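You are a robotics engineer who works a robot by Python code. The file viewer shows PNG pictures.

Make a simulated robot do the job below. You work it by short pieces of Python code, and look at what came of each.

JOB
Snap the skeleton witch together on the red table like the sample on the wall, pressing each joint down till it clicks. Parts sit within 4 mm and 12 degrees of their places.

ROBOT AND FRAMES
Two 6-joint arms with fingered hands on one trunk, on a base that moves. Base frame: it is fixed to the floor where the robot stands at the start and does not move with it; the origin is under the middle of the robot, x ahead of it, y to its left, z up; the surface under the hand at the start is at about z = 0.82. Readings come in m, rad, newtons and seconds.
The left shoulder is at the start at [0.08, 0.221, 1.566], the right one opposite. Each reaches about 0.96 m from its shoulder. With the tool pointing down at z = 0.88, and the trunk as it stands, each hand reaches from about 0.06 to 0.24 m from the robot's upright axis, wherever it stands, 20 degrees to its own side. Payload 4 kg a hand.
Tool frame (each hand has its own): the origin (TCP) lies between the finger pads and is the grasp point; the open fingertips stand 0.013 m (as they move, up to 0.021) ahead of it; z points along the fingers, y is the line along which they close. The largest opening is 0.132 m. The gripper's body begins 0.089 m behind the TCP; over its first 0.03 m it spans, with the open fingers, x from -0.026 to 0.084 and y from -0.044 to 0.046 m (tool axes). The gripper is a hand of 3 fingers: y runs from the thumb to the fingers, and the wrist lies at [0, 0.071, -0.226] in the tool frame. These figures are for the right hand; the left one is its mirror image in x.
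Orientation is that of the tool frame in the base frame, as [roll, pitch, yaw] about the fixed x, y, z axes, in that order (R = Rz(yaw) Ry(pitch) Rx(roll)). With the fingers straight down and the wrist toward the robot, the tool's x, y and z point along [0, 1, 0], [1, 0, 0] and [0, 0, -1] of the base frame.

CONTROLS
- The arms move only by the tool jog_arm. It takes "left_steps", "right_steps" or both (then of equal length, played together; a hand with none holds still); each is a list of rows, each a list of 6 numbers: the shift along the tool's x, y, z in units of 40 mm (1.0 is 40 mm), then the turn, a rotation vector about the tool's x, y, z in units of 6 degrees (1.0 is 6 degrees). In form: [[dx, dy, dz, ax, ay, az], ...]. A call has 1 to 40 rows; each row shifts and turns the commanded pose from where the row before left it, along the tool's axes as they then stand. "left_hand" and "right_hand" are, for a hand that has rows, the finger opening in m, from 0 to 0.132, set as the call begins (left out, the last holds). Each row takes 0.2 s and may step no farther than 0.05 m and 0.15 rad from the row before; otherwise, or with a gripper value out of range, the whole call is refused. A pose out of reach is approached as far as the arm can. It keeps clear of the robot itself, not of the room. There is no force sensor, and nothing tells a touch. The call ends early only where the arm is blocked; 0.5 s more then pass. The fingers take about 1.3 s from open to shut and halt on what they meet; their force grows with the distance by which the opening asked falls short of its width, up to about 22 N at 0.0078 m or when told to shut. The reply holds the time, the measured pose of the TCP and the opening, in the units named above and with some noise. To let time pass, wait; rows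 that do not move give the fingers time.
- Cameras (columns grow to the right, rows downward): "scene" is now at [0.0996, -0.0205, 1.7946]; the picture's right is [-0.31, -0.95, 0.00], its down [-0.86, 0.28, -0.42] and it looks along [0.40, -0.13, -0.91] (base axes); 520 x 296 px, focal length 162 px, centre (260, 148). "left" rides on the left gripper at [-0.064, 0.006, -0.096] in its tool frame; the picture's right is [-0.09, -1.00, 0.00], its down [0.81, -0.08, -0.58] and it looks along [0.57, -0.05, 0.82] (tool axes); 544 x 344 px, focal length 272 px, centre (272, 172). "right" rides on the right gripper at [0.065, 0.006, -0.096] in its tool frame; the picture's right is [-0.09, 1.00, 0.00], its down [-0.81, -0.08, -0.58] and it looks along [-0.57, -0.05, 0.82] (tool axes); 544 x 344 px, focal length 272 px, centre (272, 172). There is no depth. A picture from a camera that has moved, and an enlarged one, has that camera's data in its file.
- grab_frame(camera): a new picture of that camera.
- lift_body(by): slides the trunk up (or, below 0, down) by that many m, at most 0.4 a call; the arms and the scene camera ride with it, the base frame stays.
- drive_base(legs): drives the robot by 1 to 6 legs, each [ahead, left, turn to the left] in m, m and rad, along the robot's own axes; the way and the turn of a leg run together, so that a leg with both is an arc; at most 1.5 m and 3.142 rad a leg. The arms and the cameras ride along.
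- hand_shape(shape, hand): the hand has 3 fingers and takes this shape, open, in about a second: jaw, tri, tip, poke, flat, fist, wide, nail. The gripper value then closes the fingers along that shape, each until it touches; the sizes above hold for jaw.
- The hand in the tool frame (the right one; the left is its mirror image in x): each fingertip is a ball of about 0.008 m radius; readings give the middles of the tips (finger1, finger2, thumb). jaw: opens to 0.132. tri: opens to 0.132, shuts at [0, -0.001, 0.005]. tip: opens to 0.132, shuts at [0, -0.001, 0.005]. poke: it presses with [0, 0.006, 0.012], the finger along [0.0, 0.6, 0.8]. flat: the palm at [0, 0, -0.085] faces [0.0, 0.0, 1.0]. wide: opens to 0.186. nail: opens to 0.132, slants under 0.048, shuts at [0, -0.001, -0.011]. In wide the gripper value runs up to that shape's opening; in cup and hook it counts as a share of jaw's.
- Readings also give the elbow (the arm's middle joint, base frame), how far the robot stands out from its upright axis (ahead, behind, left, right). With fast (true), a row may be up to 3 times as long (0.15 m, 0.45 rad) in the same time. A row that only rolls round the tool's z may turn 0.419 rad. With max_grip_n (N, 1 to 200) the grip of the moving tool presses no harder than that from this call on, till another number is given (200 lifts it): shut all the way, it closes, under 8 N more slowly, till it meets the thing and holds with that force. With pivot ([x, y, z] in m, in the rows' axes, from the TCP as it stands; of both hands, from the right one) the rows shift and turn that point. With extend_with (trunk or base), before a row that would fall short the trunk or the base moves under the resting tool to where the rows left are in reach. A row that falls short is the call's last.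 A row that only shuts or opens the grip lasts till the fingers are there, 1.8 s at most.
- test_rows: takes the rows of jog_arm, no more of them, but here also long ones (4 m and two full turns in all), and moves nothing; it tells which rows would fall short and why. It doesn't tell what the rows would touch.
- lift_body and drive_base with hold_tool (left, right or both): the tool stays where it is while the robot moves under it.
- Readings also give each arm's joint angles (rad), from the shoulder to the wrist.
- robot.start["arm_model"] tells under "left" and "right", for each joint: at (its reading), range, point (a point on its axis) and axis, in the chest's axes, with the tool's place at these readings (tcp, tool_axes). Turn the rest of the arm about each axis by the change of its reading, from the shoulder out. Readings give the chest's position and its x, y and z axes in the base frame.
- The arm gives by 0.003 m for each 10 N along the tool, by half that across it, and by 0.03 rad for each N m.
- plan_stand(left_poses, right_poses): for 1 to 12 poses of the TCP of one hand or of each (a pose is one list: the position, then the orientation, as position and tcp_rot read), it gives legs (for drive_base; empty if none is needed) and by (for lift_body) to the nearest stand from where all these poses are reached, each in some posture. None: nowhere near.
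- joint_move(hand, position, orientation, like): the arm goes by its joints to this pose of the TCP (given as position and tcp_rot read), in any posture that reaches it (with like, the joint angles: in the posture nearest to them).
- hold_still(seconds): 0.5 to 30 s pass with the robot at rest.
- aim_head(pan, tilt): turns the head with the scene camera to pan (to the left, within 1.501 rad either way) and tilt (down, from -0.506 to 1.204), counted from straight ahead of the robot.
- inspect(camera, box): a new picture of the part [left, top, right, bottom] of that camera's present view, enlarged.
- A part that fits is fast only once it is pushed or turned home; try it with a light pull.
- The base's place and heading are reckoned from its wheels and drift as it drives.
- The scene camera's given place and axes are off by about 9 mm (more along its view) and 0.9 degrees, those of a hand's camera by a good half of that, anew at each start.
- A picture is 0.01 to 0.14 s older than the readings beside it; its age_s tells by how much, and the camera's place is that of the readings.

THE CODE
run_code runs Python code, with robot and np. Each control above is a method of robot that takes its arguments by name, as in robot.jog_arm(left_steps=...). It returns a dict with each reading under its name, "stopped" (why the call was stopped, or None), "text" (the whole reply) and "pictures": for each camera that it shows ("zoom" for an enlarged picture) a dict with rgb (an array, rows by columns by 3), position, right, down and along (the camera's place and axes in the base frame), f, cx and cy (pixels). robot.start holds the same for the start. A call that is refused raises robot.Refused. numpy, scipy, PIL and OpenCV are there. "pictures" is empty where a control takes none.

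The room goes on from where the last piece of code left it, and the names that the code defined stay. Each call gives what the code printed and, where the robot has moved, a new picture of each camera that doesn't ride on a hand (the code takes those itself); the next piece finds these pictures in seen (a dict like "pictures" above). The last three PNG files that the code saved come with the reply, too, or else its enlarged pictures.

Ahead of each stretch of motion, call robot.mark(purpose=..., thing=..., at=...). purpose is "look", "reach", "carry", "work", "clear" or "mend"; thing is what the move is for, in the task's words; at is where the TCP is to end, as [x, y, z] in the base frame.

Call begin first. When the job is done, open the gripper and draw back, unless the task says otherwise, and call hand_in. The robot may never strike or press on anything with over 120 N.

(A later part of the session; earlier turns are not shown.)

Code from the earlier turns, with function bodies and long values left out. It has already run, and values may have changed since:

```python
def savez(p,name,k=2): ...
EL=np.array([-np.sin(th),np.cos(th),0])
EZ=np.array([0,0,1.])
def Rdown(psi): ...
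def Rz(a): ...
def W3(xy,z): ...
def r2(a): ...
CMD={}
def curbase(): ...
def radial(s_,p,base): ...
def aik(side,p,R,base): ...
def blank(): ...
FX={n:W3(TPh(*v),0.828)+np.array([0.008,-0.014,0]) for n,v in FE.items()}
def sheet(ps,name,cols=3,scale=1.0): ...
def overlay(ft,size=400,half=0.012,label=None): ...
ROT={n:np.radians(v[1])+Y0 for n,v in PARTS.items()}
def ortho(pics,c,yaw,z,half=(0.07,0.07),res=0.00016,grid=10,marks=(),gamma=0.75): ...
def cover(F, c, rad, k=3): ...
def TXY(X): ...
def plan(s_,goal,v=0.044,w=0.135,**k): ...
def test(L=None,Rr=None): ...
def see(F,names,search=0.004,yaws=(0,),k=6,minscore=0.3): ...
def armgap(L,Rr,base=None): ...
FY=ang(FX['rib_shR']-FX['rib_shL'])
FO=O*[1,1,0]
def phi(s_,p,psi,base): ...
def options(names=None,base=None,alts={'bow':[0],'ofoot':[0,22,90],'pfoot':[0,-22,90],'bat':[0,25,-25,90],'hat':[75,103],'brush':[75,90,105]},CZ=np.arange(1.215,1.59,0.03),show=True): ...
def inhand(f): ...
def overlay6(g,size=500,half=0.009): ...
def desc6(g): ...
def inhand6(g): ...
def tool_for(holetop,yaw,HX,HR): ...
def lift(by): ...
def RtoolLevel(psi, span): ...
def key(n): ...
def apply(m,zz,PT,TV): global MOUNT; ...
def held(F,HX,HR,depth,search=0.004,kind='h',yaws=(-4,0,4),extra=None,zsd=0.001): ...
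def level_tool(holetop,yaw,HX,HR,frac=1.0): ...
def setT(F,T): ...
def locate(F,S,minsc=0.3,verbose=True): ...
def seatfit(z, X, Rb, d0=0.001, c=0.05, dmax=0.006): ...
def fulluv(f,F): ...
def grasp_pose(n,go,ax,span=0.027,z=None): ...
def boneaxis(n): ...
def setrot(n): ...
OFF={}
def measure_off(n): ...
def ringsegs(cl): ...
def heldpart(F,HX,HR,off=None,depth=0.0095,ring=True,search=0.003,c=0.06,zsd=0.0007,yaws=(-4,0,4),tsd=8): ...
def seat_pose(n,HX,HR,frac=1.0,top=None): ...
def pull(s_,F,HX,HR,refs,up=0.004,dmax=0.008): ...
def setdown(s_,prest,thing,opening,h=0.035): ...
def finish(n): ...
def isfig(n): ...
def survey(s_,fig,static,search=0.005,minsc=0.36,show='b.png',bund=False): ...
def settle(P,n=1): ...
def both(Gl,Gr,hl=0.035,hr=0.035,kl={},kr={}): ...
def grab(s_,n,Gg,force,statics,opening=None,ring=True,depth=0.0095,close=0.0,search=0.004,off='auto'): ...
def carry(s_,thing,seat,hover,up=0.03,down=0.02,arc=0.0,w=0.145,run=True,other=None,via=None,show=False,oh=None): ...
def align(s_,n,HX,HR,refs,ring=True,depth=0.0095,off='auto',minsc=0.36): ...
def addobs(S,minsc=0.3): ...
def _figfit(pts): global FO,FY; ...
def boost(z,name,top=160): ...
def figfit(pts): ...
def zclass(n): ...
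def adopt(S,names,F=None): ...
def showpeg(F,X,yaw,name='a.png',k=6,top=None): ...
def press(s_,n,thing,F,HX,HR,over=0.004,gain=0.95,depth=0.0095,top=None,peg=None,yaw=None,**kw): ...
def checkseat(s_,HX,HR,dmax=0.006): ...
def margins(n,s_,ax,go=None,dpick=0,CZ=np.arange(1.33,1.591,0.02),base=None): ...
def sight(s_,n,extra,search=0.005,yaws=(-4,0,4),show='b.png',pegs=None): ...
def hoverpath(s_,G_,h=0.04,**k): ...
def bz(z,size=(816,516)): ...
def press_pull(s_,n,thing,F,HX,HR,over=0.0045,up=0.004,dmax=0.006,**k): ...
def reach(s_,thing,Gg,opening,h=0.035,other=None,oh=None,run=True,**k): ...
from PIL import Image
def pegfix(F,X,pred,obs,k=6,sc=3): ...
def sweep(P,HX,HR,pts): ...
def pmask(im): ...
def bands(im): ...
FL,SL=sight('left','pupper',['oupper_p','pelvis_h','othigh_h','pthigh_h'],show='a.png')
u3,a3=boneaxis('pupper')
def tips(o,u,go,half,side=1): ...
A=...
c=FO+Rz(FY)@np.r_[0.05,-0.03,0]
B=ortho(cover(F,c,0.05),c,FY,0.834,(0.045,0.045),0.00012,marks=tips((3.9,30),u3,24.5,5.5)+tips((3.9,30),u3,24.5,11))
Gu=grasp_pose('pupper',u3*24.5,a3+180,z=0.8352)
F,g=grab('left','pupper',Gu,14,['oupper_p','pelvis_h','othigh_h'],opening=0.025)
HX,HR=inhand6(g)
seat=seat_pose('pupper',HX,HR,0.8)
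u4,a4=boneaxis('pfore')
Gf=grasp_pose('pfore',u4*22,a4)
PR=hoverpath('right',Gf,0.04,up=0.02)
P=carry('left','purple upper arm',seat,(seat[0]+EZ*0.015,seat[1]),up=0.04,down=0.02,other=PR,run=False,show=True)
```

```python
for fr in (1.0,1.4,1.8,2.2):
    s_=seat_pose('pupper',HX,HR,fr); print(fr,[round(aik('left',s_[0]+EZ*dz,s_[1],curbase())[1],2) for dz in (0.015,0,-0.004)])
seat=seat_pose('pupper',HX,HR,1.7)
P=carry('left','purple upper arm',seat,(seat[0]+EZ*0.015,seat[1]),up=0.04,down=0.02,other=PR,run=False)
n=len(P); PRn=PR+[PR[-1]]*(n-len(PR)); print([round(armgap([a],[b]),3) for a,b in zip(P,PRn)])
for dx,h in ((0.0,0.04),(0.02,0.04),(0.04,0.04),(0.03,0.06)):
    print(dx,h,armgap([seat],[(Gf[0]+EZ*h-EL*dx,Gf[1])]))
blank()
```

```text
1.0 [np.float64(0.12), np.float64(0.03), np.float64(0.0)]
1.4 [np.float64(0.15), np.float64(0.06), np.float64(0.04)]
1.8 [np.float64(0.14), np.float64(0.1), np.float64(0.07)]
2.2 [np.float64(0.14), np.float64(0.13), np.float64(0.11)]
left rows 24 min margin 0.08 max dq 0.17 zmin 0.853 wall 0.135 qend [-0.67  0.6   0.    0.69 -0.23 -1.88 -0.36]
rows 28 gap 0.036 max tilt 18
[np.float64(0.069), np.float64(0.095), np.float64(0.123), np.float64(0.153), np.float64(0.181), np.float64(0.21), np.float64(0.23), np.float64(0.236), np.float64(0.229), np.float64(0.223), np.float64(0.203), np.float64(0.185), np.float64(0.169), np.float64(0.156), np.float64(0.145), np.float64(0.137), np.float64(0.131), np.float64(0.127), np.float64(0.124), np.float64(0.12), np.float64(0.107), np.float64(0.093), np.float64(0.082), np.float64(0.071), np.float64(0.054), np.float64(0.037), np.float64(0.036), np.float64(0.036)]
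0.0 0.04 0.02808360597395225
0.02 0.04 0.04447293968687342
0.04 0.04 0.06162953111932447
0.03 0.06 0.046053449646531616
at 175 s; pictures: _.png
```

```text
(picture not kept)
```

```python
PR=hoverpath('right',(Gf[0]-EL*0.006,Gf[1]),0.04,up=0.02)
r=carry('left','purple upper arm',seat,(seat[0]+EZ*0.015,seat[1]),up=0.04,down=0.02,other=PR,oh=0.035)
F,HX,HR=align('left','pupper',HX,HR,['skull_h','bow_h','oupper_h','oupper_p','pelvis_h','rib_shR'])
showpeg(F,FX['rib_shR'],FY,'b.png')
```

```text
right rows 8 min margin 0.37 max dq 0.08 zmin 0.875 wall 0.063 qend [ 0.19  0.35  0.    1.16  0.64 -1.64  1.38]
left rows 24 min margin 0.08 max dq 0.17 zmin 0.853 wall 0.135 qend [-0.67  0.6   0.    0.69 -0.23 -1.88 -0.36]
rows 28 gap 0.040 max tilt 18
left t 181.7 pos [ 0.6291 -0.0998  0.8505] err mm [ 2.5 -1.2  0.9] rot deg [-0.14 -0.21  0.11] open 0.0099 cz 1.502
right t 181.7 pos [ 0.6581 -0.2887  0.8742] err mm [ 2.  -0.4 -1. ] rot deg [0.34 0.26 0.34] open 0.0345 cz 1.502
left fused-cmd mm [ 2.8 -0.5  1.3] deg [-0.11 -0.18  0.15]
skull_h sc 0.72 d mm [0.93 0.45 0.  ] yaw 0.4
bow_h sc 0.32 d mm [3.56 0.04 0.  ] yaw -5.9
oupper_h sc 0.11 d mm [-2.49  0.69  0.  ] yaw 23.2
oupper_p sc 0.49 d mm [0.77 0.68 0.  ] yaw 1.8
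pelvis_h sc 0.37 d mm [0.56 0.68 0.  ] yaw 0.5
rib_shR sc 0.05 d mm [ 5.73 -0.64  0.  ] yaw 2.7
locate: corr mm [-0.52 -0.29 -0.33] mrad [ 0.25 -0.25  0.41] res {'skull_h': np.float64(0.3), 'oupper_p': np.float64(0.4), 'pelvis_h': np.float64(0.6)} vs cmd [ 2.23 -0.82  0.94]
sc 1.53 top(tool) [25.11 -0.06  1.65] bottom(tool) [25.07 -0.58 11.13] lean toward tool x,y deg [0.2 3.1] world z 0.8491 yaw 1.0
peg-bottom [-2.54  1.39 -7.36] tilt [-0.7  0.9] yaw err -0.08
at 182 s; pictures: scene, l.png, a.png, b.png
```

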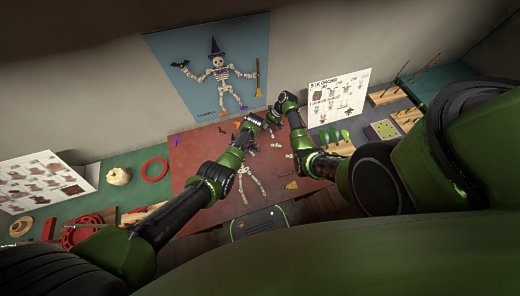

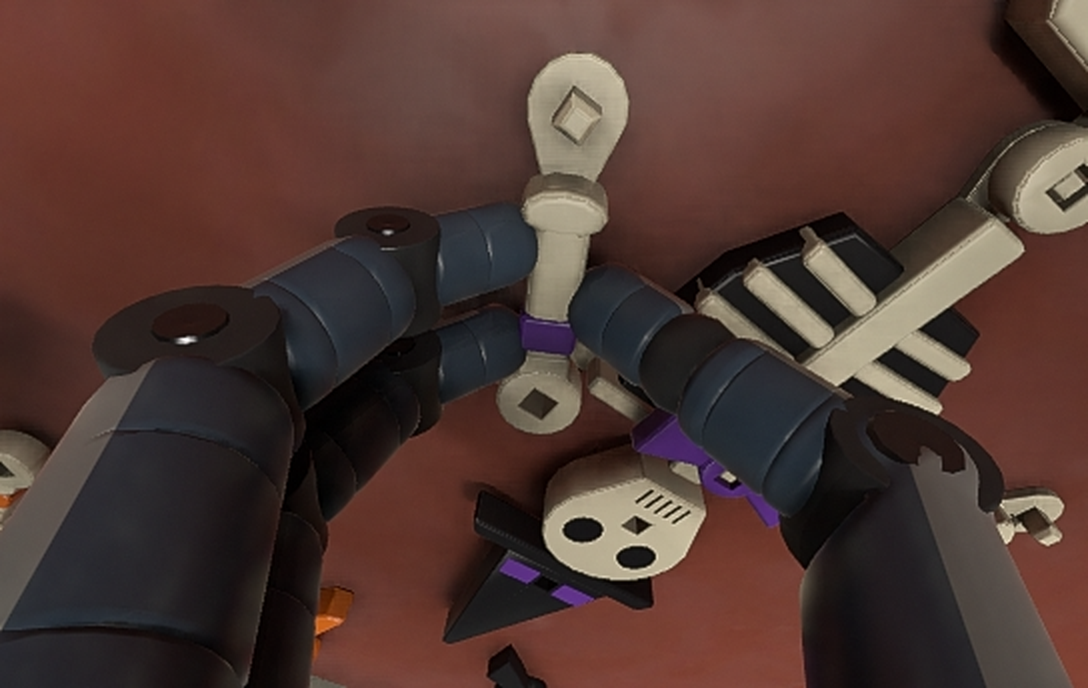

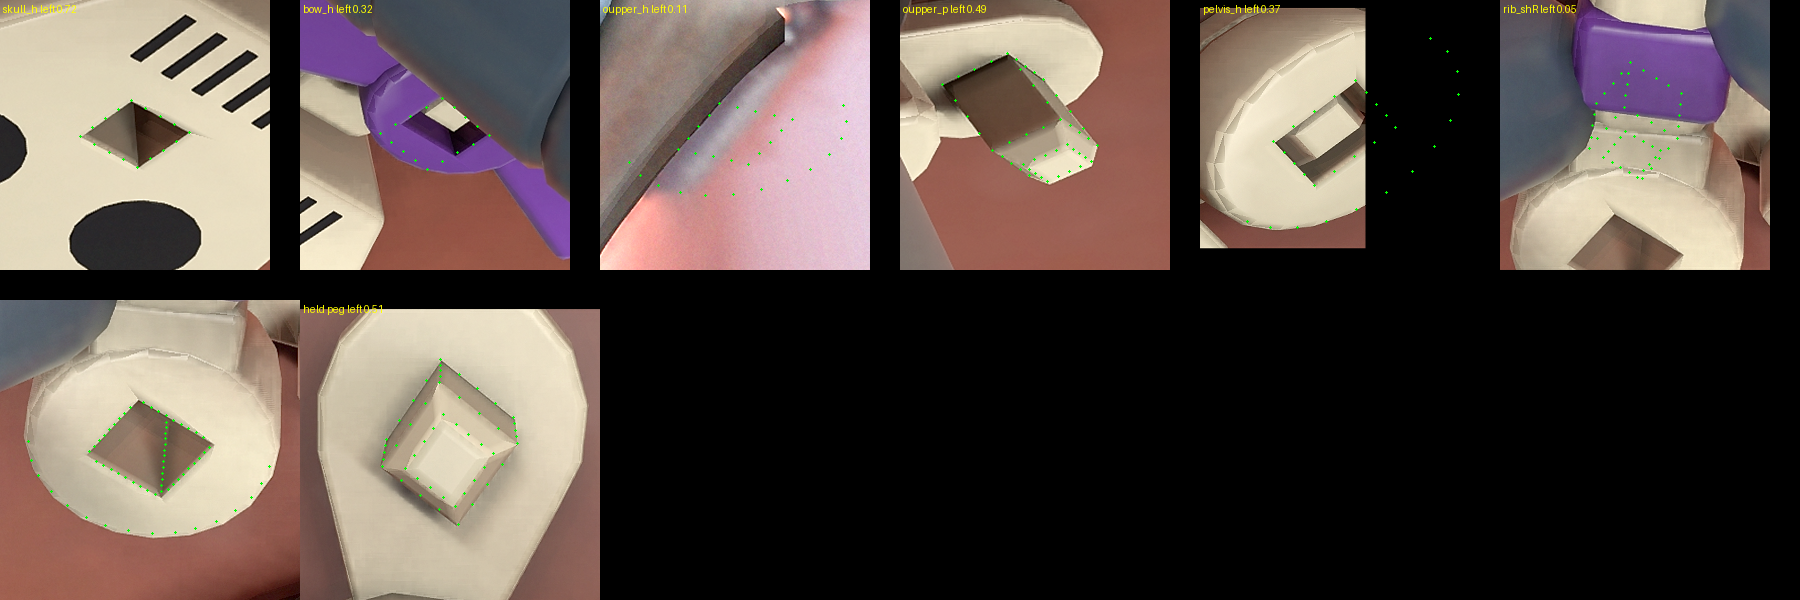

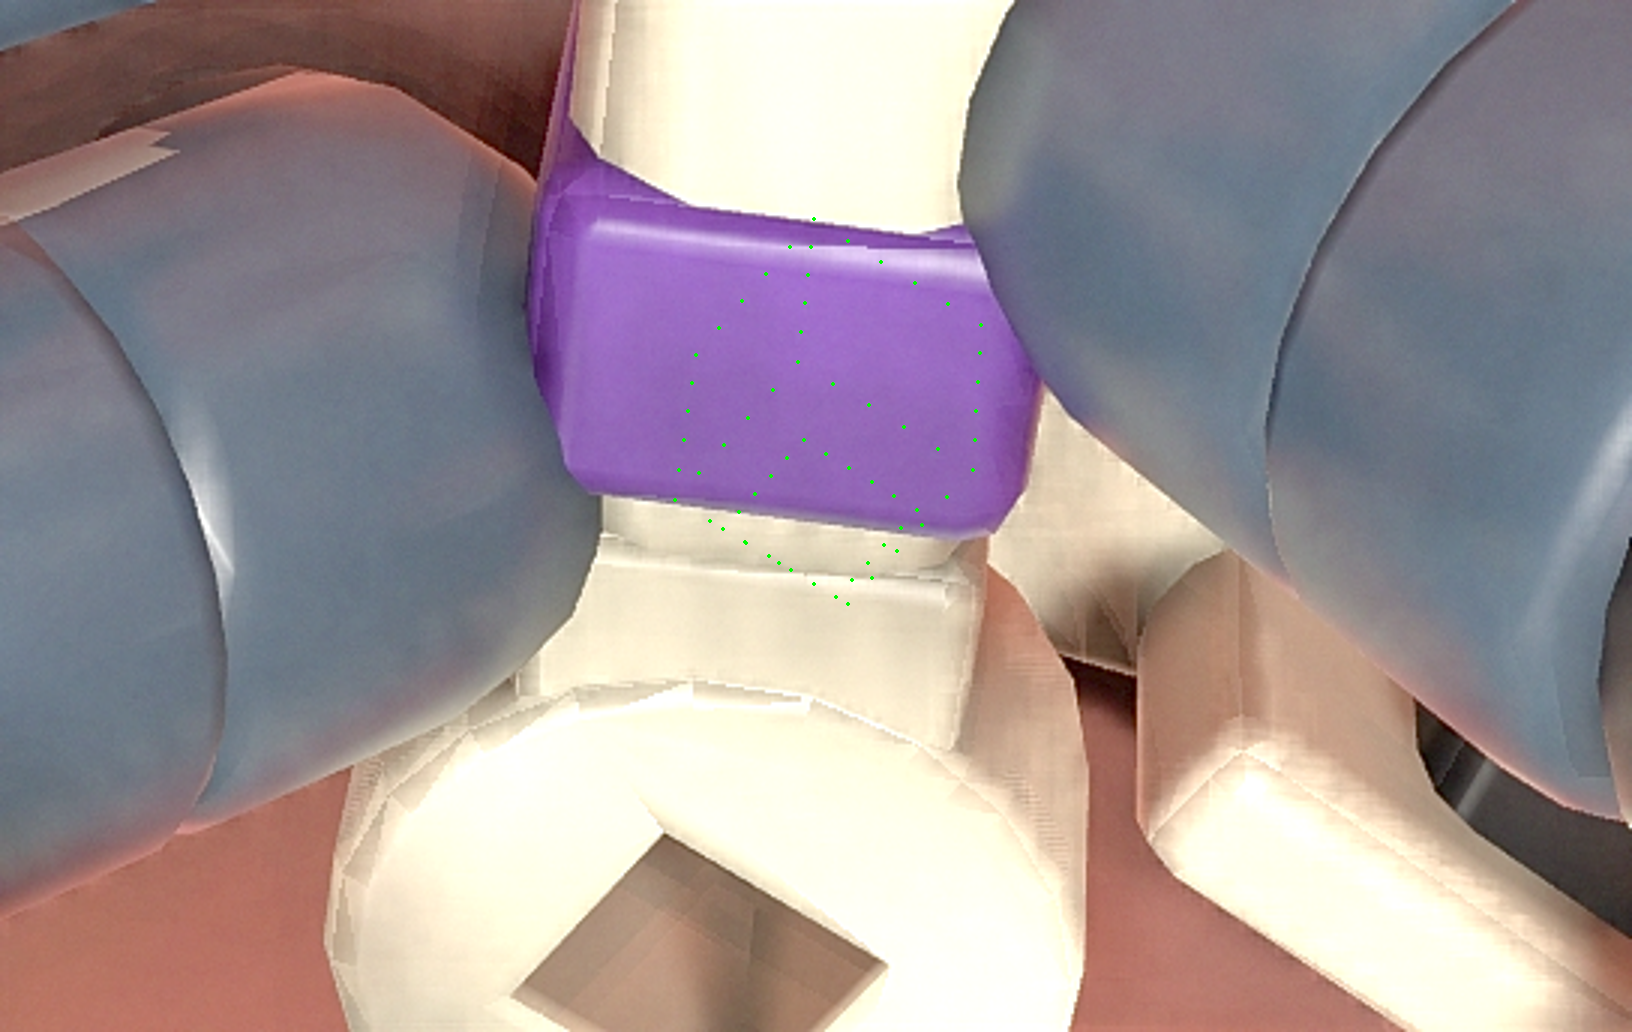

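```python
prest,cpress,x=press_pull('left','pupper','purple upper arm',F,HX,HR,over=0.004,up=0.005)
```

```text
to seat mm 15.72 gap 7.36 shift [-2.41  1.32 -0.  ] yaw 0.0
left t 183.2 pos [ 0.6251 -0.0991  0.8329] err mm [ 0.9 -1.8  3.1] rot deg [-0.14 -0.21  0.11] open 0.0114 cz 1.5018
left fused-cmd mm [ 2.4 -1.   3.8] deg [-0.1  -0.19  0.1 ]
seat: peg top 1.03 mm under the rim, side 0.06 mm, sc 0.43, hole sc 0.75
left t 184.2 pos [ 0.6261 -0.0971  0.8381] err mm [ 1.9  0.2 -0.7] rot deg [-0.17 -0.1   0.11] open 0.0114 cz 1.502
left fused-cmd mm [ 2.4  0.6 -0.6] deg [-0.17 -0.11  0.11]
rose mm 4.7
seat: peg top 1.10 mm under the rim, side 0.15 mm, sc 0.42, hole sc 0.75
at 184 s; pictures: scene, a.png
```

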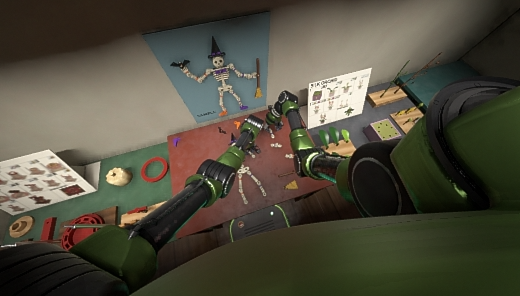

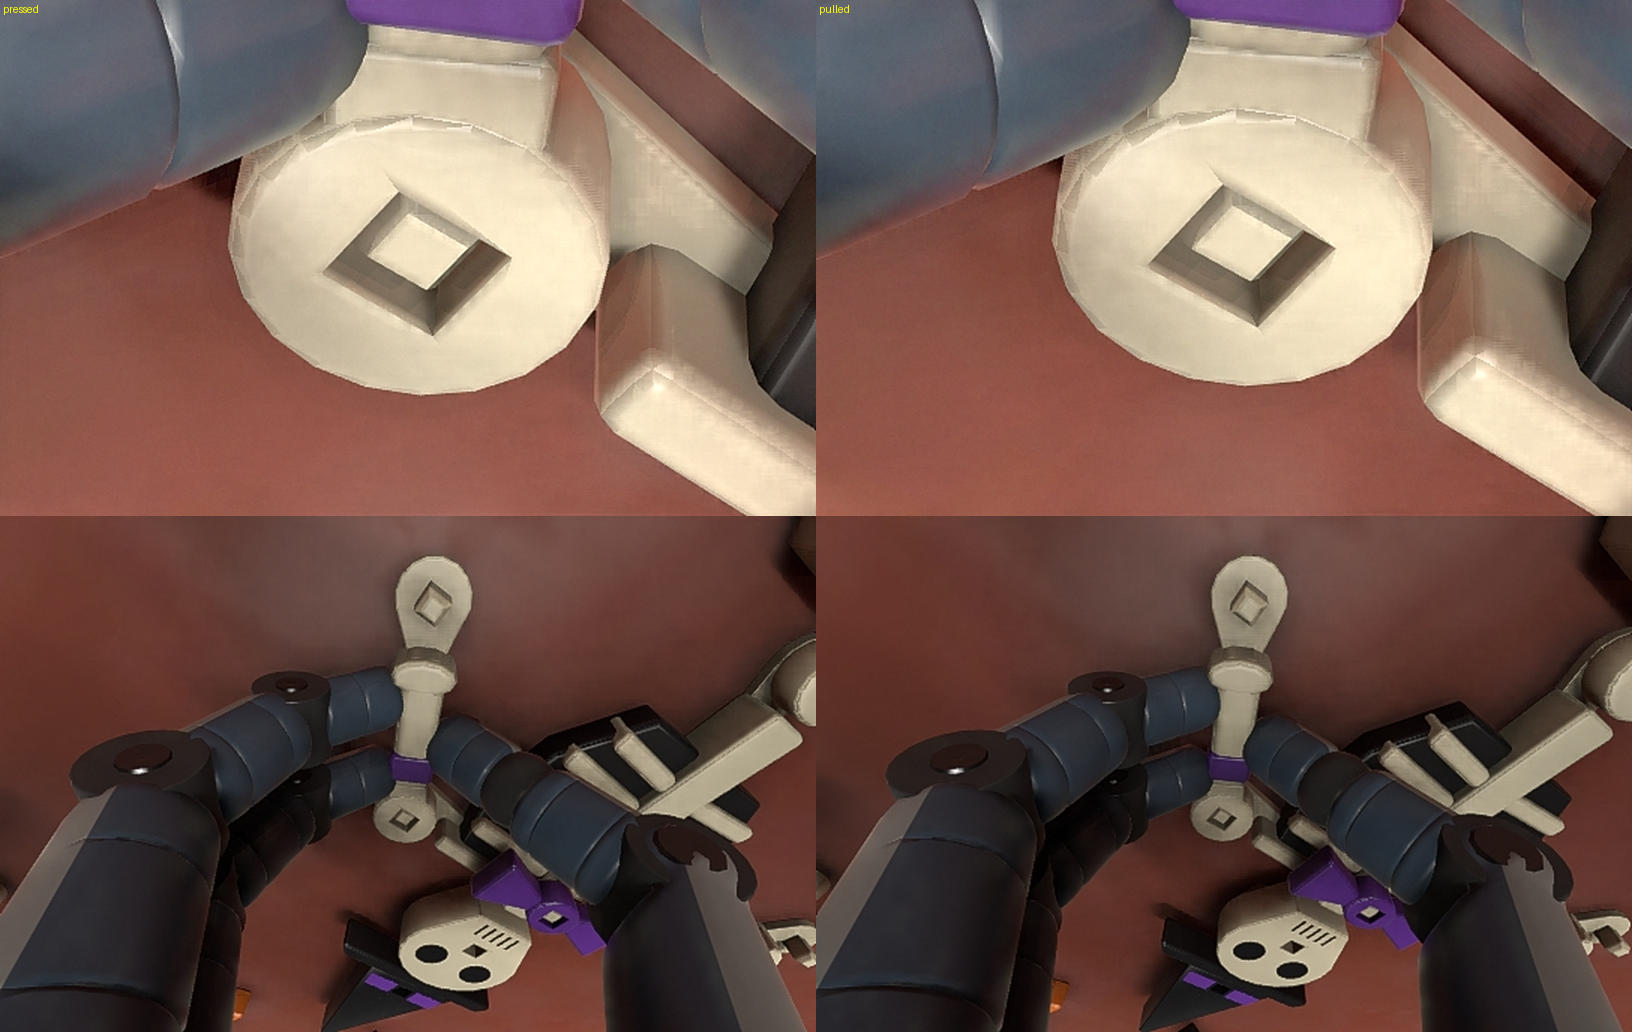

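```python
setdown('left',prest+EZ*0.001,'purple upper arm',0.022,0.035); finish('pupper')
F,S=survey('left',['pupper_p','pupper_h','skull_h','pelvis_h','oupper_p','bow_h'],['ofore_h'],bund=True); CMD['left']=F['T']
FR,SR=sight('right','pfore',['phand_h','phand_p','ohand_h','ohand_p','broom_p','pupper_p'],show='a.png')
savez(FR,'l.png')
options(names=['ofore','ohand','bat','ofoot','pfoot','brush','broom','phand'])
```

```text
left t 185.3 pos [ 0.626  -0.0971  0.8355] err mm [1.8 0.2 1. ] rot deg [-0.17 -0.1   0.11] open 0.0114 cz 1.502
left t 187.7 pos [ 0.6252 -0.0966  0.8708] err mm [1.  0.7 1.3] rot deg [-0.17 -0.1   0.11] open 0.0224 cz 1.502
figure at [-139.   650.4] yaw 1.11 {'rib_shL': [0.0, 0.0], 'rib_neck': [0.0, -0.0]}
left fused-cmd mm [1.  0.4 0.9] deg [-0.11 -0.13  0.16]
pupper_p sc 0.40 d mm [-0.99  0.9   0.  ] yaw 1.2
pupper_h sc 0.58 d mm [-1.05  1.28  0.  ] yaw 1.0
skull_h sc 0.72 d mm [-1.01  1.28  0.  ] yaw 0.2
pelvis_h sc 0.58 d mm [-1.27  1.65  0.  ] yaw 0.7
oupper_p sc 0.18 d mm [-5.14 -2.4   0.  ] yaw -2.7
bow_h sc 0.26 d mm [-0.83  1.54  0.  ] yaw 2.3
ofore_h sc 0.10 d mm [-4.31  6.97  0.  ] yaw -47.2
left [ 8.49 -0.13  7.16] [0.21 0.12 0.15] sd [0.23 0.24 0.62] [0.06 0.06 0.06]
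right [  0.35  -2.11 -12.01] [0.09 0.19 0.24] sd [0.29 0.32 0.66] [0.07 0.08 0.07]
{'bow_h': (0.8295, 0.7), 'hat_h': (0.8324, 0.7), 'peg': (0.8323, 0.6), 'rib_bow': (0.8432, 0.7), 'ring': (0.8334, 0.6), 'skull_h': (0.8386, 0.6)}
rms mm 0.032579975240774044 tips 0.8126140458333092 view rms 0.31669011913553113 0.01408919037068756
[('rib_bow', 'right', 6.2, [0.06, 0.1]), ('pshin_p', 'left', 68.2, [-0.0, 0.12]), ('oupper_p', 'right', 6.2, [0.05, -0.1]), ('rib_shR', 'left', 8.4, [0.02, 0.11])]
figure at [-139.9  649. ] yaw 1.12 {'pupper_p': [0.09, -0.35], 'pupper_h': [0.02, 0.01], 'skull_h': [0.03, -0.04], 'pelvis_h': [-0.14, 0.38]}
right fused-cmd mm [ 0.8 -0.8 -2.2] deg [0.29 0.25 0.36]
pfore_h sc 0.73 d mm [-0.55  0.24  0.  ] yaw 116.7
pfore_p sc 0.32 d mm [-0.5   0.06  0.  ] yaw 116.7
phand_h sc 0.76 d mm [-0.47  0.32  0.  ] yaw -15.5
phand_p sc 0.48 d mm [ 2.   -0.23  0.  ] yaw -14.6
ohand_h sc 0.77 d mm [-0.46  0.76  0.  ] yaw 46.7
ohand_p sc 0.51 d mm [-0.42  0.67  0.  ] yaw 47.3
broom_p sc 0.06 d mm [-0.28  0.28  0.  ] yaw 89.3
pupper_p sc 0.01 d mm [ 5.48 -0.24  0.  ] yaw 2.5
locate: corr mm [ 0.54 -0.21  0.02] mrad [-0.08  0.08  2.1 ] res {'pfore_h': np.float64(0.3), 'pfore_p': np.float64(0.7), 'phand_h': np.float64(0.4), 'ohand_h': np.float64(0.9), 'ohand_p': np.float64(0.8)} vs cmd [ 1.34 -1.03 -2.19]
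squares yaw 116.69 offset by squares [ 49.1 -24.7] by sample [ 49.8 -25.1] angle diff 0.06
peg offset [ 49.1  -24.7   -1.14]
ofore   129  r180C ..#####q|qqq..    79    91  turn 11
ohand   106  l180  ########|##qqq  -147   118  turn 265
ohand   106  r180C .pppp###|ppppp   169    69  turn 100
bat     0    r0    ####qqqq|qqq..    96   144  turn 48
bat     25   l0    ########|##qqq   161  -144  turn 305
bat     25   r0    p#####qq|qqq..   121   169  turn 48
bat     -25  r0    #qqqqqqq|qq...    71   119  turn 48
bat     90   l0  C ppppp###|#qqq.  -133   -79  turn 54
bat     90   r0    qqqqqq##|qq...  -173  -125  turn 48
ofoot   0    l0    pppqqqqq|qqqqq  -101  -121  turn 20
ofoot   90   l180C pppp####|qqqqq   168   148  turn 20
pfoot   -22  l180  pppppppp|...qq  -115    46  turn 162
brush   75   l0    ........|.p#p.    53   -43  turn 96
brush   75   l180C ########|#####  -126   136  turn 263
brush   75   r180  .....ppp|p####   165    70  turn 94
brush   90   l0    .......p|pp#p.    68   -28  turn 96
brush   90   l180C ########|#####  -111   151  turn 263
brush   105  l0    .....ppp|pp#pp    83   -13  turn 96
brush   105  l180C qqq#####|#####   -96   166  turn 263
brush   105  r180  ....q###|#####  -164   100  turn 265
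broom   90   l180C ########|###qq  -115   143  turn 259
broom   90   r180  ....pp##|#####  -161    86  turn 248
phand   -3   l0  C ########|##qqq  -149  -134  turn 15
phand   -3   r0    p#######|#####   164   168  turn 4
at 188 s; pictures: scene, b.png, a.png, l.png
```

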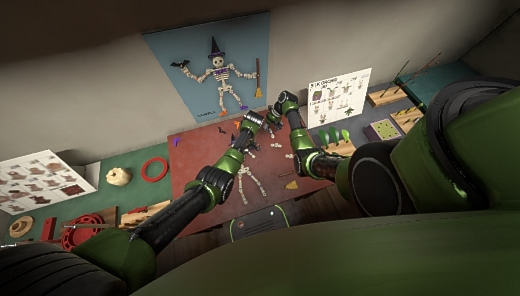

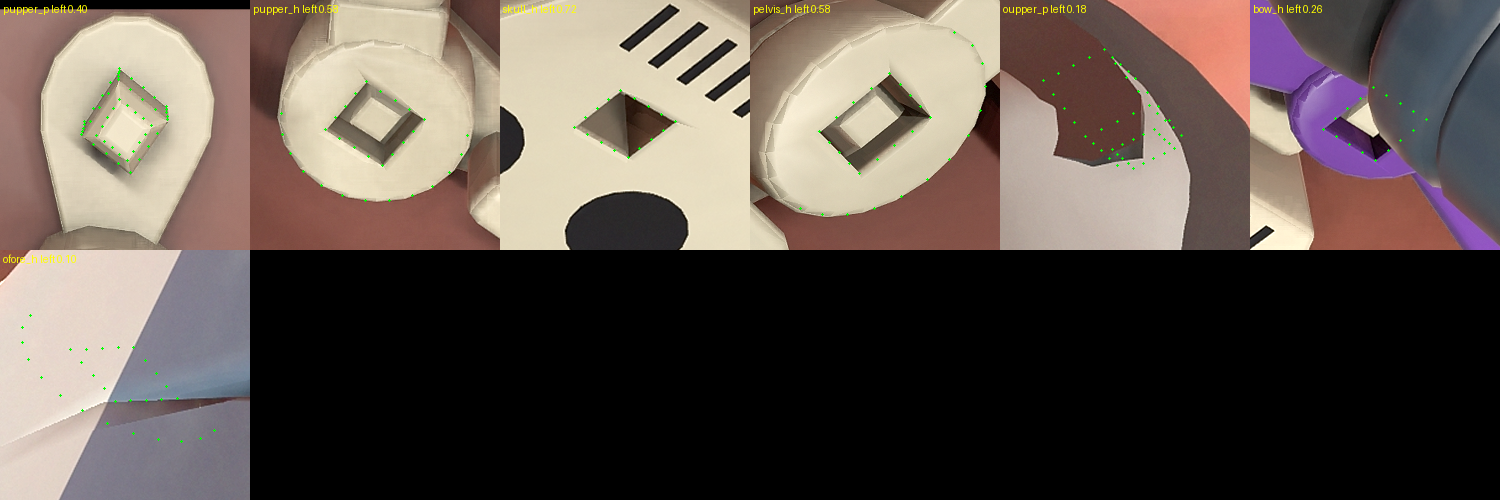

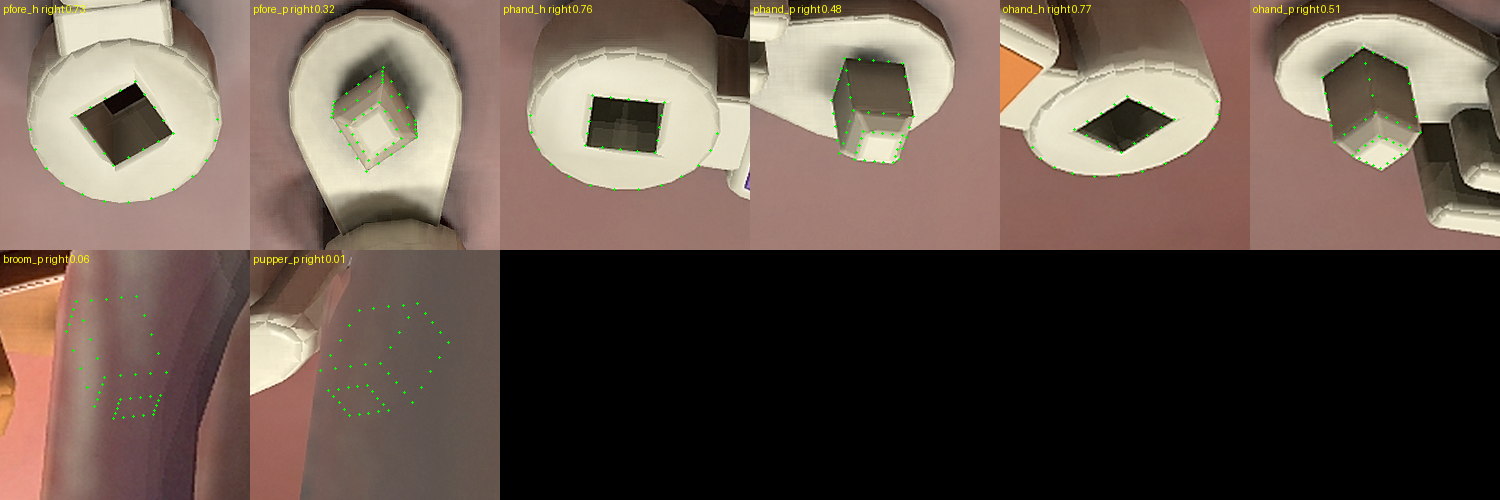

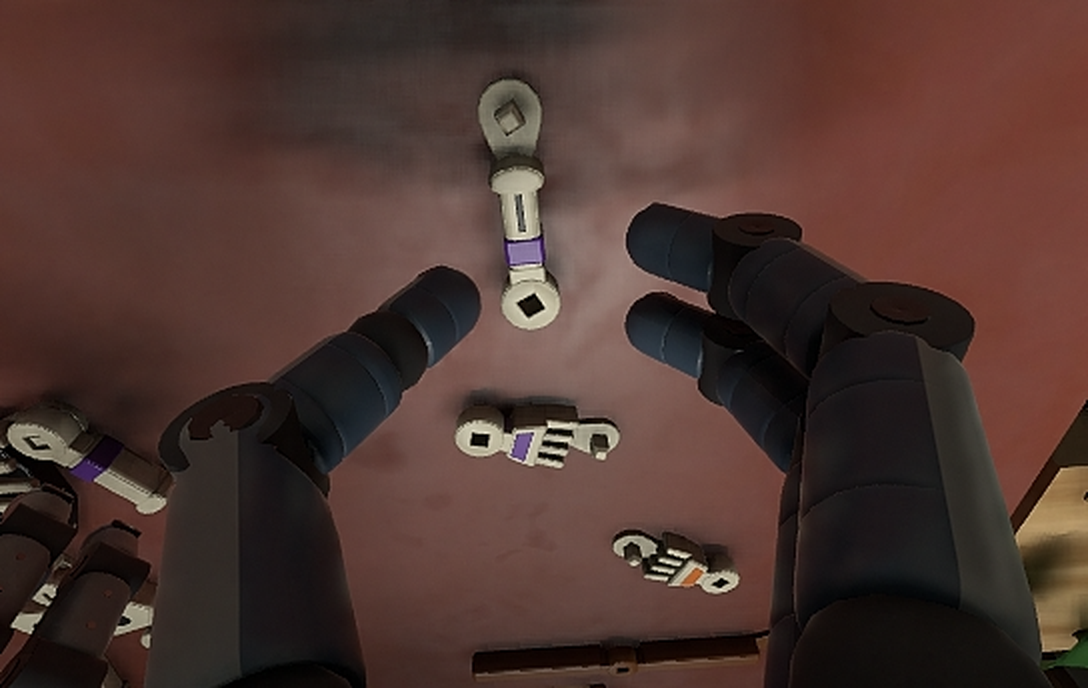

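```python
adopt({k:f for k,f in SR.items() if f['score']>0.4},['phand_p','phand_h','ohand_h','ohand_p'],FR)
ROT['phand']=np.mean([SR['phand_h']['yaw'],SR['phand_p']['yaw']]); ROT['ohand']=np.mean([SR['ohand_h']['yaw'],SR['ohand_p']['yaw']])
for n in ('phand','ohand'): print(n,np.round(Rz(ROT[n]).T@(FX[n+'_p']-FX[n+'_h'])*1e3,2))
Sb=see(FR,['broom_h'],search=0.008,yaws=(-4,0,4))
u4,a4=boneaxis('pfore'); c=FX['pfore_h']+Rz(ROT['pfore'])@np.r_[u4*0.03,0]
A=ortho(cover(FR,c,0.045),c,ROT['pfore']+np.radians(a4),0.8325,(0.045,0.03),0.00012,marks=tips((-30,0),np.array([1.,0]),22,5.5))
c=FX['phand_h']+Rz(ROT['phand'])@np.r_[0.03,0,0]
B=ortho(cover(FR,c,0.045),c,ROT['phand'],0.8325,(0.045,0.03),0.00012)
sheet([A,B,overlay(Sb['broom_h'],400)],'a.png',2)
```

```text
phand [47.92 -3.47 -1.14]
ohand [-12.98  46.07  -1.14]
broom_h sc 0.82 d mm [0.99 0.08 0.  ] yaw 87.1
at 188 s; pictures: a.png
```

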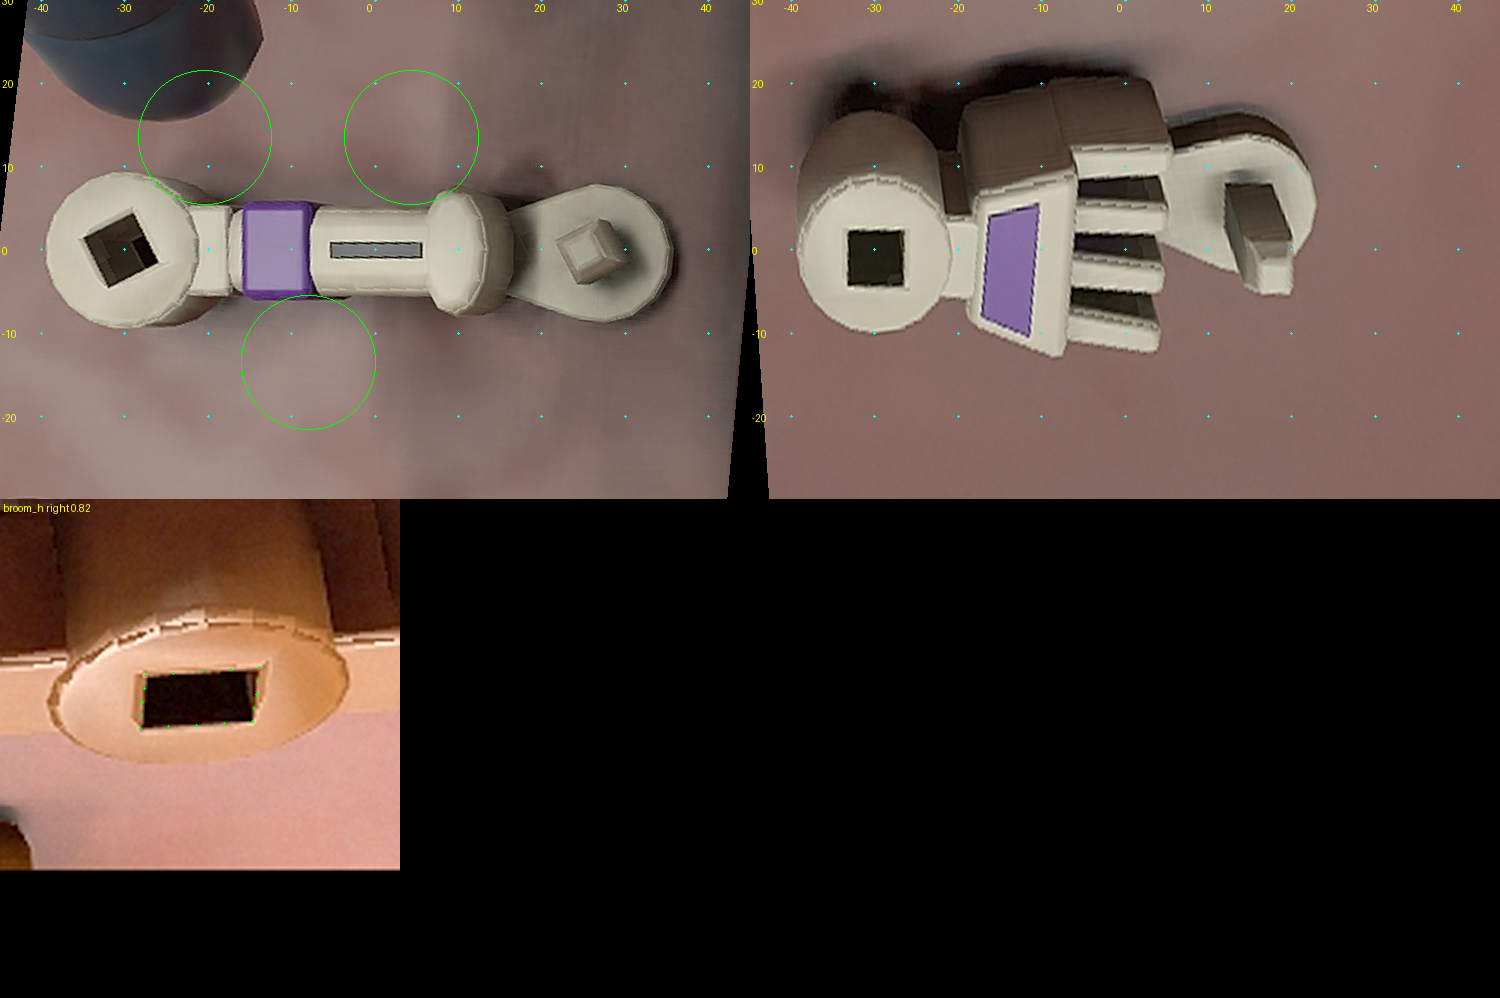

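```python
adopt(Sb,['broom_h'],FR); ROT['broom']=Sb['broom_h']['yaw']
CZ=np.arange(1.23,1.591,0.03); print(np.round(CZ,2))
for s_ in ('left','right'):
    for ax in (0,22,90,180,202,270): margins('ofoot',s_,ax,CZ=CZ)
for ax in (0,-22,90,158,180,270): margins('pfoot','left',ax,CZ=CZ)
zs=robot.inspect(camera='scene',box=[165,105,252,154])['pictures']['zoom']['rgb']
Image.fromarray(zs).resize((1560,888),Image.BICUBIC).save('a.png')
```

```text
[1.23 1.26 1.29 1.32 1.35 1.38 1.41 1.44 1.47 1.5  1.53 1.56 1.59]
ofoot left 0 phi -101 -> -121 wall 0.015
     0.24  0.16  0.07 -0.04 -0.16 -0.28 -0.41 -0.55 -0.70 -0.86 -0.99 -0.99 -0.99
    -0.06  0.00  0.07  0.14  0.21  0.29  0.37  0.46  0.55  0.58  0.58  0.58  0.58
ofoot left 22 phi -79 -> -99 wall 0.015
    -0.03 -0.11 -0.20 -0.30 -0.40 -0.52 -0.65 -0.79 -0.94 -0.99 -0.99 -0.99 -0.99
    -0.21 -0.13 -0.06  0.01  0.09  0.16  0.22  0.29  0.36  0.42  0.49  0.55  0.57
ofoot left 90 phi -11 -> -31 wall -0.055
    -0.55 -0.62 -0.70 -0.80 -0.90 -0.99 -0.99 -0.99 -0.99 -0.99 -0.99 -0.99 -0.99
    -0.83 -0.78 -0.71 -0.63 -0.55 -0.47 -0.38 -0.30 -0.22 -0.14 -0.06  0.03  0.12
ofoot left 180 phi 78 -> 58 wall -0.040
    -0.04 -0.12 -0.21 -0.30 -0.41 -0.53 -0.66 -0.80 -0.94 -0.99 -0.99 -0.99 -0.99
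    -0.60 -0.55 -0.48 -0.42 -0.35 -0.27 -0.20 -0.13 -0.05  0.02  0.10  0.17  0.25
ofoot left 202 phi 100 -> 80 wall -0.029
     0.23  0.15  0.06 -0.05 -0.16 -0.29 -0.42 -0.56 -0.71 -0.87 -0.99 -0.99 -0.99
    -0.40 -0.34 -0.27 -0.20 -0.13 -0.06  0.01  0.07  0.14  0.21  0.28  0.35  0.42
ofoot left 270 phi 168 -> 148 wall 0.003
     0.08  0.09  0.11  0.12  0.14  0.17  0.12 -0.04 -0.21 -0.38 -0.55 -0.74 -0.93
    -0.12 -0.06  0.01  0.08  0.16  0.24  0.33  0.42  0.51  0.61  0.64  0.67  0.71
ofoot right 0 phi -140 -> 118 wall -0.013
     0.56  0.60  0.63  0.67  0.63  0.49  0.34  0.18  0.02 -0.17 -0.35 -0.54 -0.74
    -0.01  0.08  0.16  0.24  0.31  0.39  0.46  0.52  0.52  0.52  0.52  0.52  0.52
ofoot right 22 phi -118 -> 140 wall -0.026
     0.40  0.46  0.52  0.55  0.42  0.29  0.15 -0.01 -0.18 -0.35 -0.53 -0.71 -0.91
     0.00  0.06  0.12  0.19  0.26  0.34  0.42  0.51  0.58  0.58  0.58  0.58  0.58
ofoot right 90 phi -50 -> -151 wall -0.055
    -0.06  0.01 -0.09 -0.19 -0.30 -0.42 -0.55 -0.69 -0.84 -0.99 -0.99 -0.99 -0.99
    -0.02  0.04  0.10  0.17  0.24  0.32  0.40  0.49  0.58  0.68  0.75  0.78  0.81
ofoot right 180 phi 39 -> -61 wall -0.040
    -0.06 -0.08 -0.17 -0.26 -0.37 -0.49 -0.62 -0.76 -0.91 -0.99 -0.99 -0.99 -0.99
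    -0.55 -0.49 -0.44 -0.37 -0.31 -0.24 -0.17 -0.10 -0.02  0.05  0.12  0.20  0.28
ofoot right 202 phi 61 -> -39 wall -0.015
    -0.02  0.06  0.03 -0.08 -0.19 -0.32 -0.45 -0.59 -0.74 -0.90 -0.99 -0.99 -0.99
    -0.75 -0.70 -0.63 -0.57 -0.49 -0.42 -0.34 -0.26 -0.18 -0.10 -0.02  0.06  0.15
ofoot right 270 phi 129 -> 28 wall 0.015
     0.49  0.55  0.62  0.66  0.54  0.40  0.26  0.10 -0.07 -0.24 -0.43 -0.61 -0.81
    -0.84 -0.79 -0.72 -0.64 -0.56 -0.48 -0.40 -0.32 -0.24 -0.15 -0.07  0.02  0.11
pfoot left 0 phi 86 -> -111 wall -0.033
     0.12  0.18  0.24  0.26  0.15  0.02 -0.13 -0.28 -0.43 -0.60 -0.77 -0.95 -0.99
    -0.03  0.04  0.11  0.18  0.25  0.32  0.38  0.45  0.50  0.50  0.50  0.50  0.50
pfoot left -22 phi 64 -> -133 wall -0.033
    -0.04  0.03  0.11  0.03 -0.09 -0.22 -0.35 -0.50 -0.65 -0.81 -0.98 -0.99 -0.99
     0.15  0.23  0.30  0.36  0.42  0.50  0.53  0.53  0.53  0.53  0.53  0.53  0.53
pfoot left 90 phi 176 -> -21 wall 0.011
    -0.07 -0.07 -0.07 -0.06 -0.06 -0.05 -0.04 -0.03 -0.02  0.01 -0.15 -0.34 -0.54
    -0.86 -0.80 -0.73 -0.65 -0.57 -0.49 -0.41 -0.33 -0.25 -0.16 -0.07  0.03  0.14
pfoot left 158 phi -115 -> 46 wall 0.011
     0.37  0.42  0.48  0.55  0.47  0.34  0.19  0.04 -0.13 -0.31 -0.49 -0.67 -0.87
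    -0.64 -0.59 -0.54 -0.47 -0.41 -0.34 -0.27 -0.19 -0.12 -0.04  0.05  0.13  0.23
pfoot left 180 phi -93 -> 68 wall -0.009
     0.18  0.24  0.30  0.35  0.23  0.10 -0.05 -0.20 -0.36 -0.52 -0.70 -0.88 -0.99
    -0.44 -0.39 -0.33 -0.27 -0.21 -0.14 -0.08 -0.01  0.06  0.13  0.21  0.29  0.37
pfoot left 270 phi -3 -> 158 wall -0.073
    -0.07 -0.14 -0.23 -0.33 -0.44 -0.56 -0.68 -0.82 -0.97 -0.99 -0.99 -0.99 -0.99
     0.14  0.19  0.25  0.28  0.31  0.34  0.37  0.40  0.44  0.48  0.52  0.57  0.64
at 188 s; pictures: a.png
```

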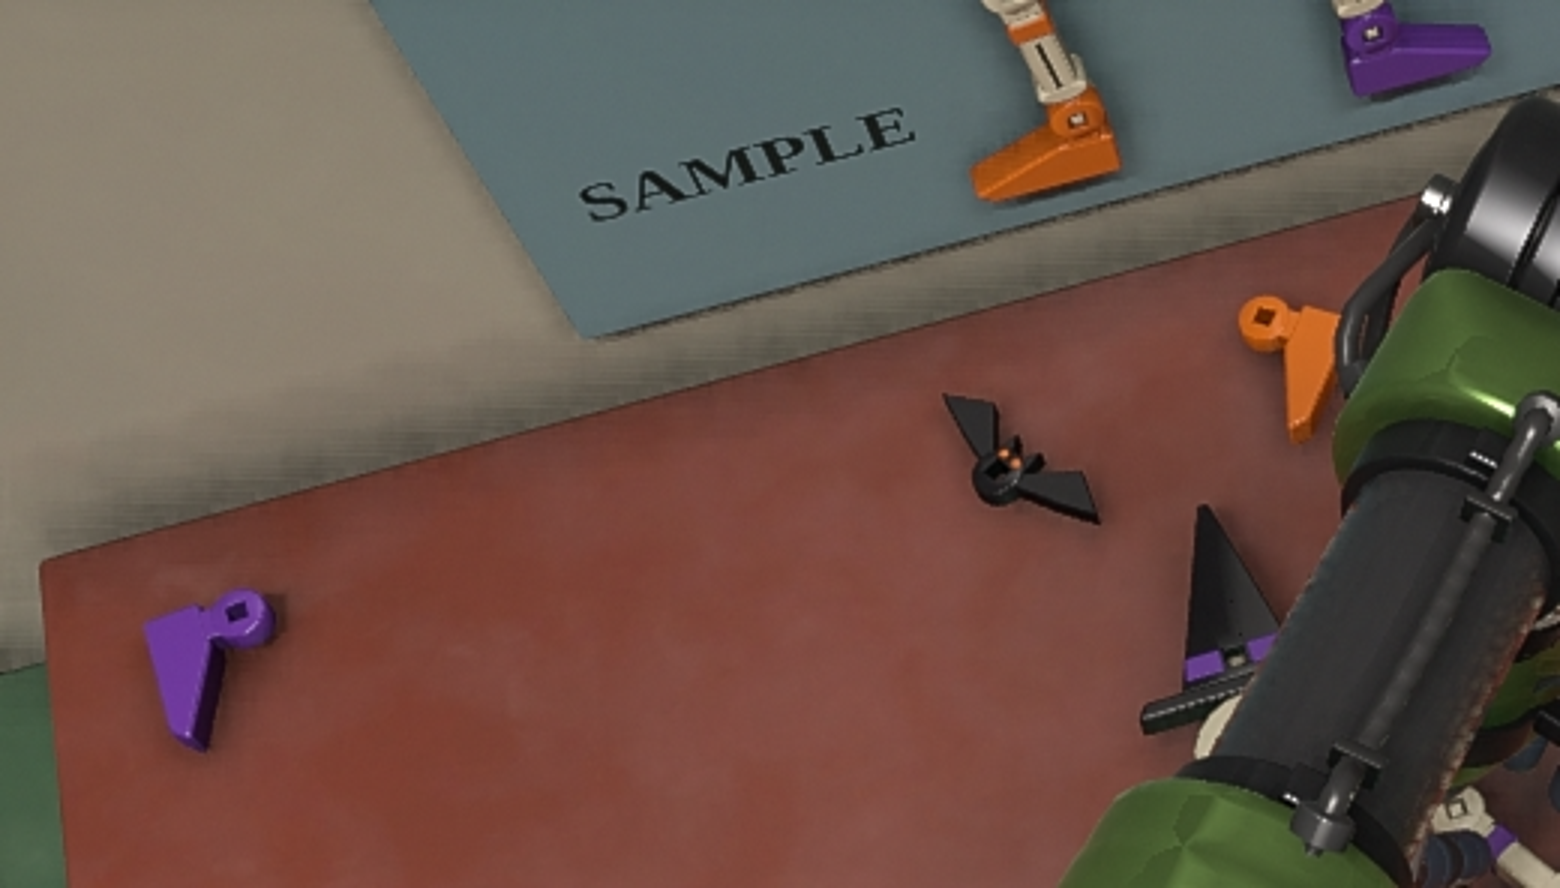

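```python
Gf=grasp_pose('pfore',u4*21.5,a4,z=0.8352)
robot.mark(purpose='reach',thing='purple forearm',at=[float(x) for x in Gf[0]])
F,g=grab('right','pfore',Gf,14,['phand_h','phand_p','ohand_h','ohand_p'],opening=0.027)
HX,HR=inhand6(g)
seat=seat_pose('pfore',HX,HR,0.8); print([round(aik('right',seat[0]+EZ*dz,seat[1],curbase())[1],2) for dz in (0.015,0,-0.004)])
pk=W3((-0.43,0.70),1.0); b=curbase(); Rk=Rdown(radial('left',pk,b)+np.pi/2+np.radians(-115)); print(phi('left',pk,radial('left',pk,b)+np.pi/2+np.radians(-115),b),aik('left',pk,Rk,b)[1],aik('left',pk-EZ*0.115,Rk,(*b[:3],1.385))[1])
PL=settle(plan('left',(pk,Rk),w=0.145,up=0.04))
print(np.round([np.r_[TXY(p),p[2]]*1e3 for p,R in PL]).astype(int).tolist())
P=carry('right','purple forearm',seat,(seat[0]+EZ*0.015,seat[1]),up=0.025,down=0.02,other=PL,run=False,show=True)
print(test(PL,P))
```

```text
right t 188.8 pos [ 0.6573 -0.2816  0.8359] err mm [0.1 0.8 0.7] rot deg [-0.02 -0.17 -0.17] open 0.0276 cz 1.5021
right t 190.2 pos [ 0.6571 -0.2815  0.8356] err mm [-0.1  0.9  0.4] rot deg [-0.02 -0.17 -0.17] open 0.0089 cz 1.502
[[0.0122, 0.0107, 0.0047], [-0.0126, 0.0122, 0.004], [-0.0007, -0.0113, 0.0031]]
right fused-cmd mm [-0.1 -0.   0.2] deg [-0.01 -0.24 -0.2 ]
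phand_h sc 0.73 d mm [ 0.27 -0.36  0.  ] yaw -15.7
phand_p sc 0.43 d mm [ 0.32 -0.21  0.  ] yaw -14.1
ohand_h sc 0.01 d mm [ 4.45 -2.05  0.  ] yaw 47.0
ohand_p sc 0.51 d mm [ 0.55 -0.08  0.  ] yaw 46.6
locate: corr mm [0.17 0.14 0.35] mrad [0.03 0.   0.3 ] res {'phand_h': np.float64(0.3), 'phand_p': np.float64(0.2), 'ohand_p': np.float64(0.7)} vs cmd [0.11 0.11 0.5 ]
TCP z 0.8357
sc 1.54 top(tool) [-21.59   1.02   1.12] bottom(tool) [-21.67   0.    10.57] lean toward tool x,y deg [0.5 6.1] world z 0.8345 yaw 117.9
[np.float64(0.81), np.float64(0.84), np.float64(0.84)]
-115.0 0.36078884945574163 0.3564633498461889
left rows 14 min margin 0.05 max dq 0.21 zmin 0.872 wall 0.150 qend [-0.02  0.23  0.    1.67 -0.67 -1.65 -2.01]
[[-73, 628, 872], [-73, 628, 876], [-78, 629, 895], [-93, 632, 906], [-117, 637, 916], [-148, 644, 927], [-185, 651, 937], [-225, 659, 948], [-265, 667, 958], [-304, 675, 968], [-344, 683, 978], [-384, 691, 988], [-414, 697, 996], [-430, 700, 1000], [-430, 700, 1000]]
right rows 33 min margin 0.08 max dq 0.13 zmin 0.853 wall 0.098 qend [-0.38 -0.07  0.    1.63 -0.49 -1.17 -2.19]
rows 37 gap 0.057 max tilt 21
[[97, 709, 839], [97, 709, 847], [95, 707, 859], [93, 705, 862], [90, 702, 864], [87, 699, 865], [83, 696, 866], [79, 693, 867], [75, 689, 868], [71, 685, 869], [67, 682, 869], [62, 678, 870], [58, 673, 870], [53, 669, 870], [48, 665, 871], [43, 660, 871], [38, 656, 871], [33, 651, 871], [28, 647, 871], [23, 643, 871], [18, 638, 871], [14, 634, 871], [9, 630, 871], [4, 626, 871], [0, 622, 870], [-5, 618, 870], [-9, 614, 870], [-14, 610, 869], [-18, 606, 869], [-22, 602, 868], [-26, 599, 867], [-29, 596, 866], [-32, 593, 864], [-34, 592, 862], [-36, 590, 853], [-36, 590, 850], [-36, 590, 850]]
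True
at 190 s; pictures: scene, l.png, a.png
```

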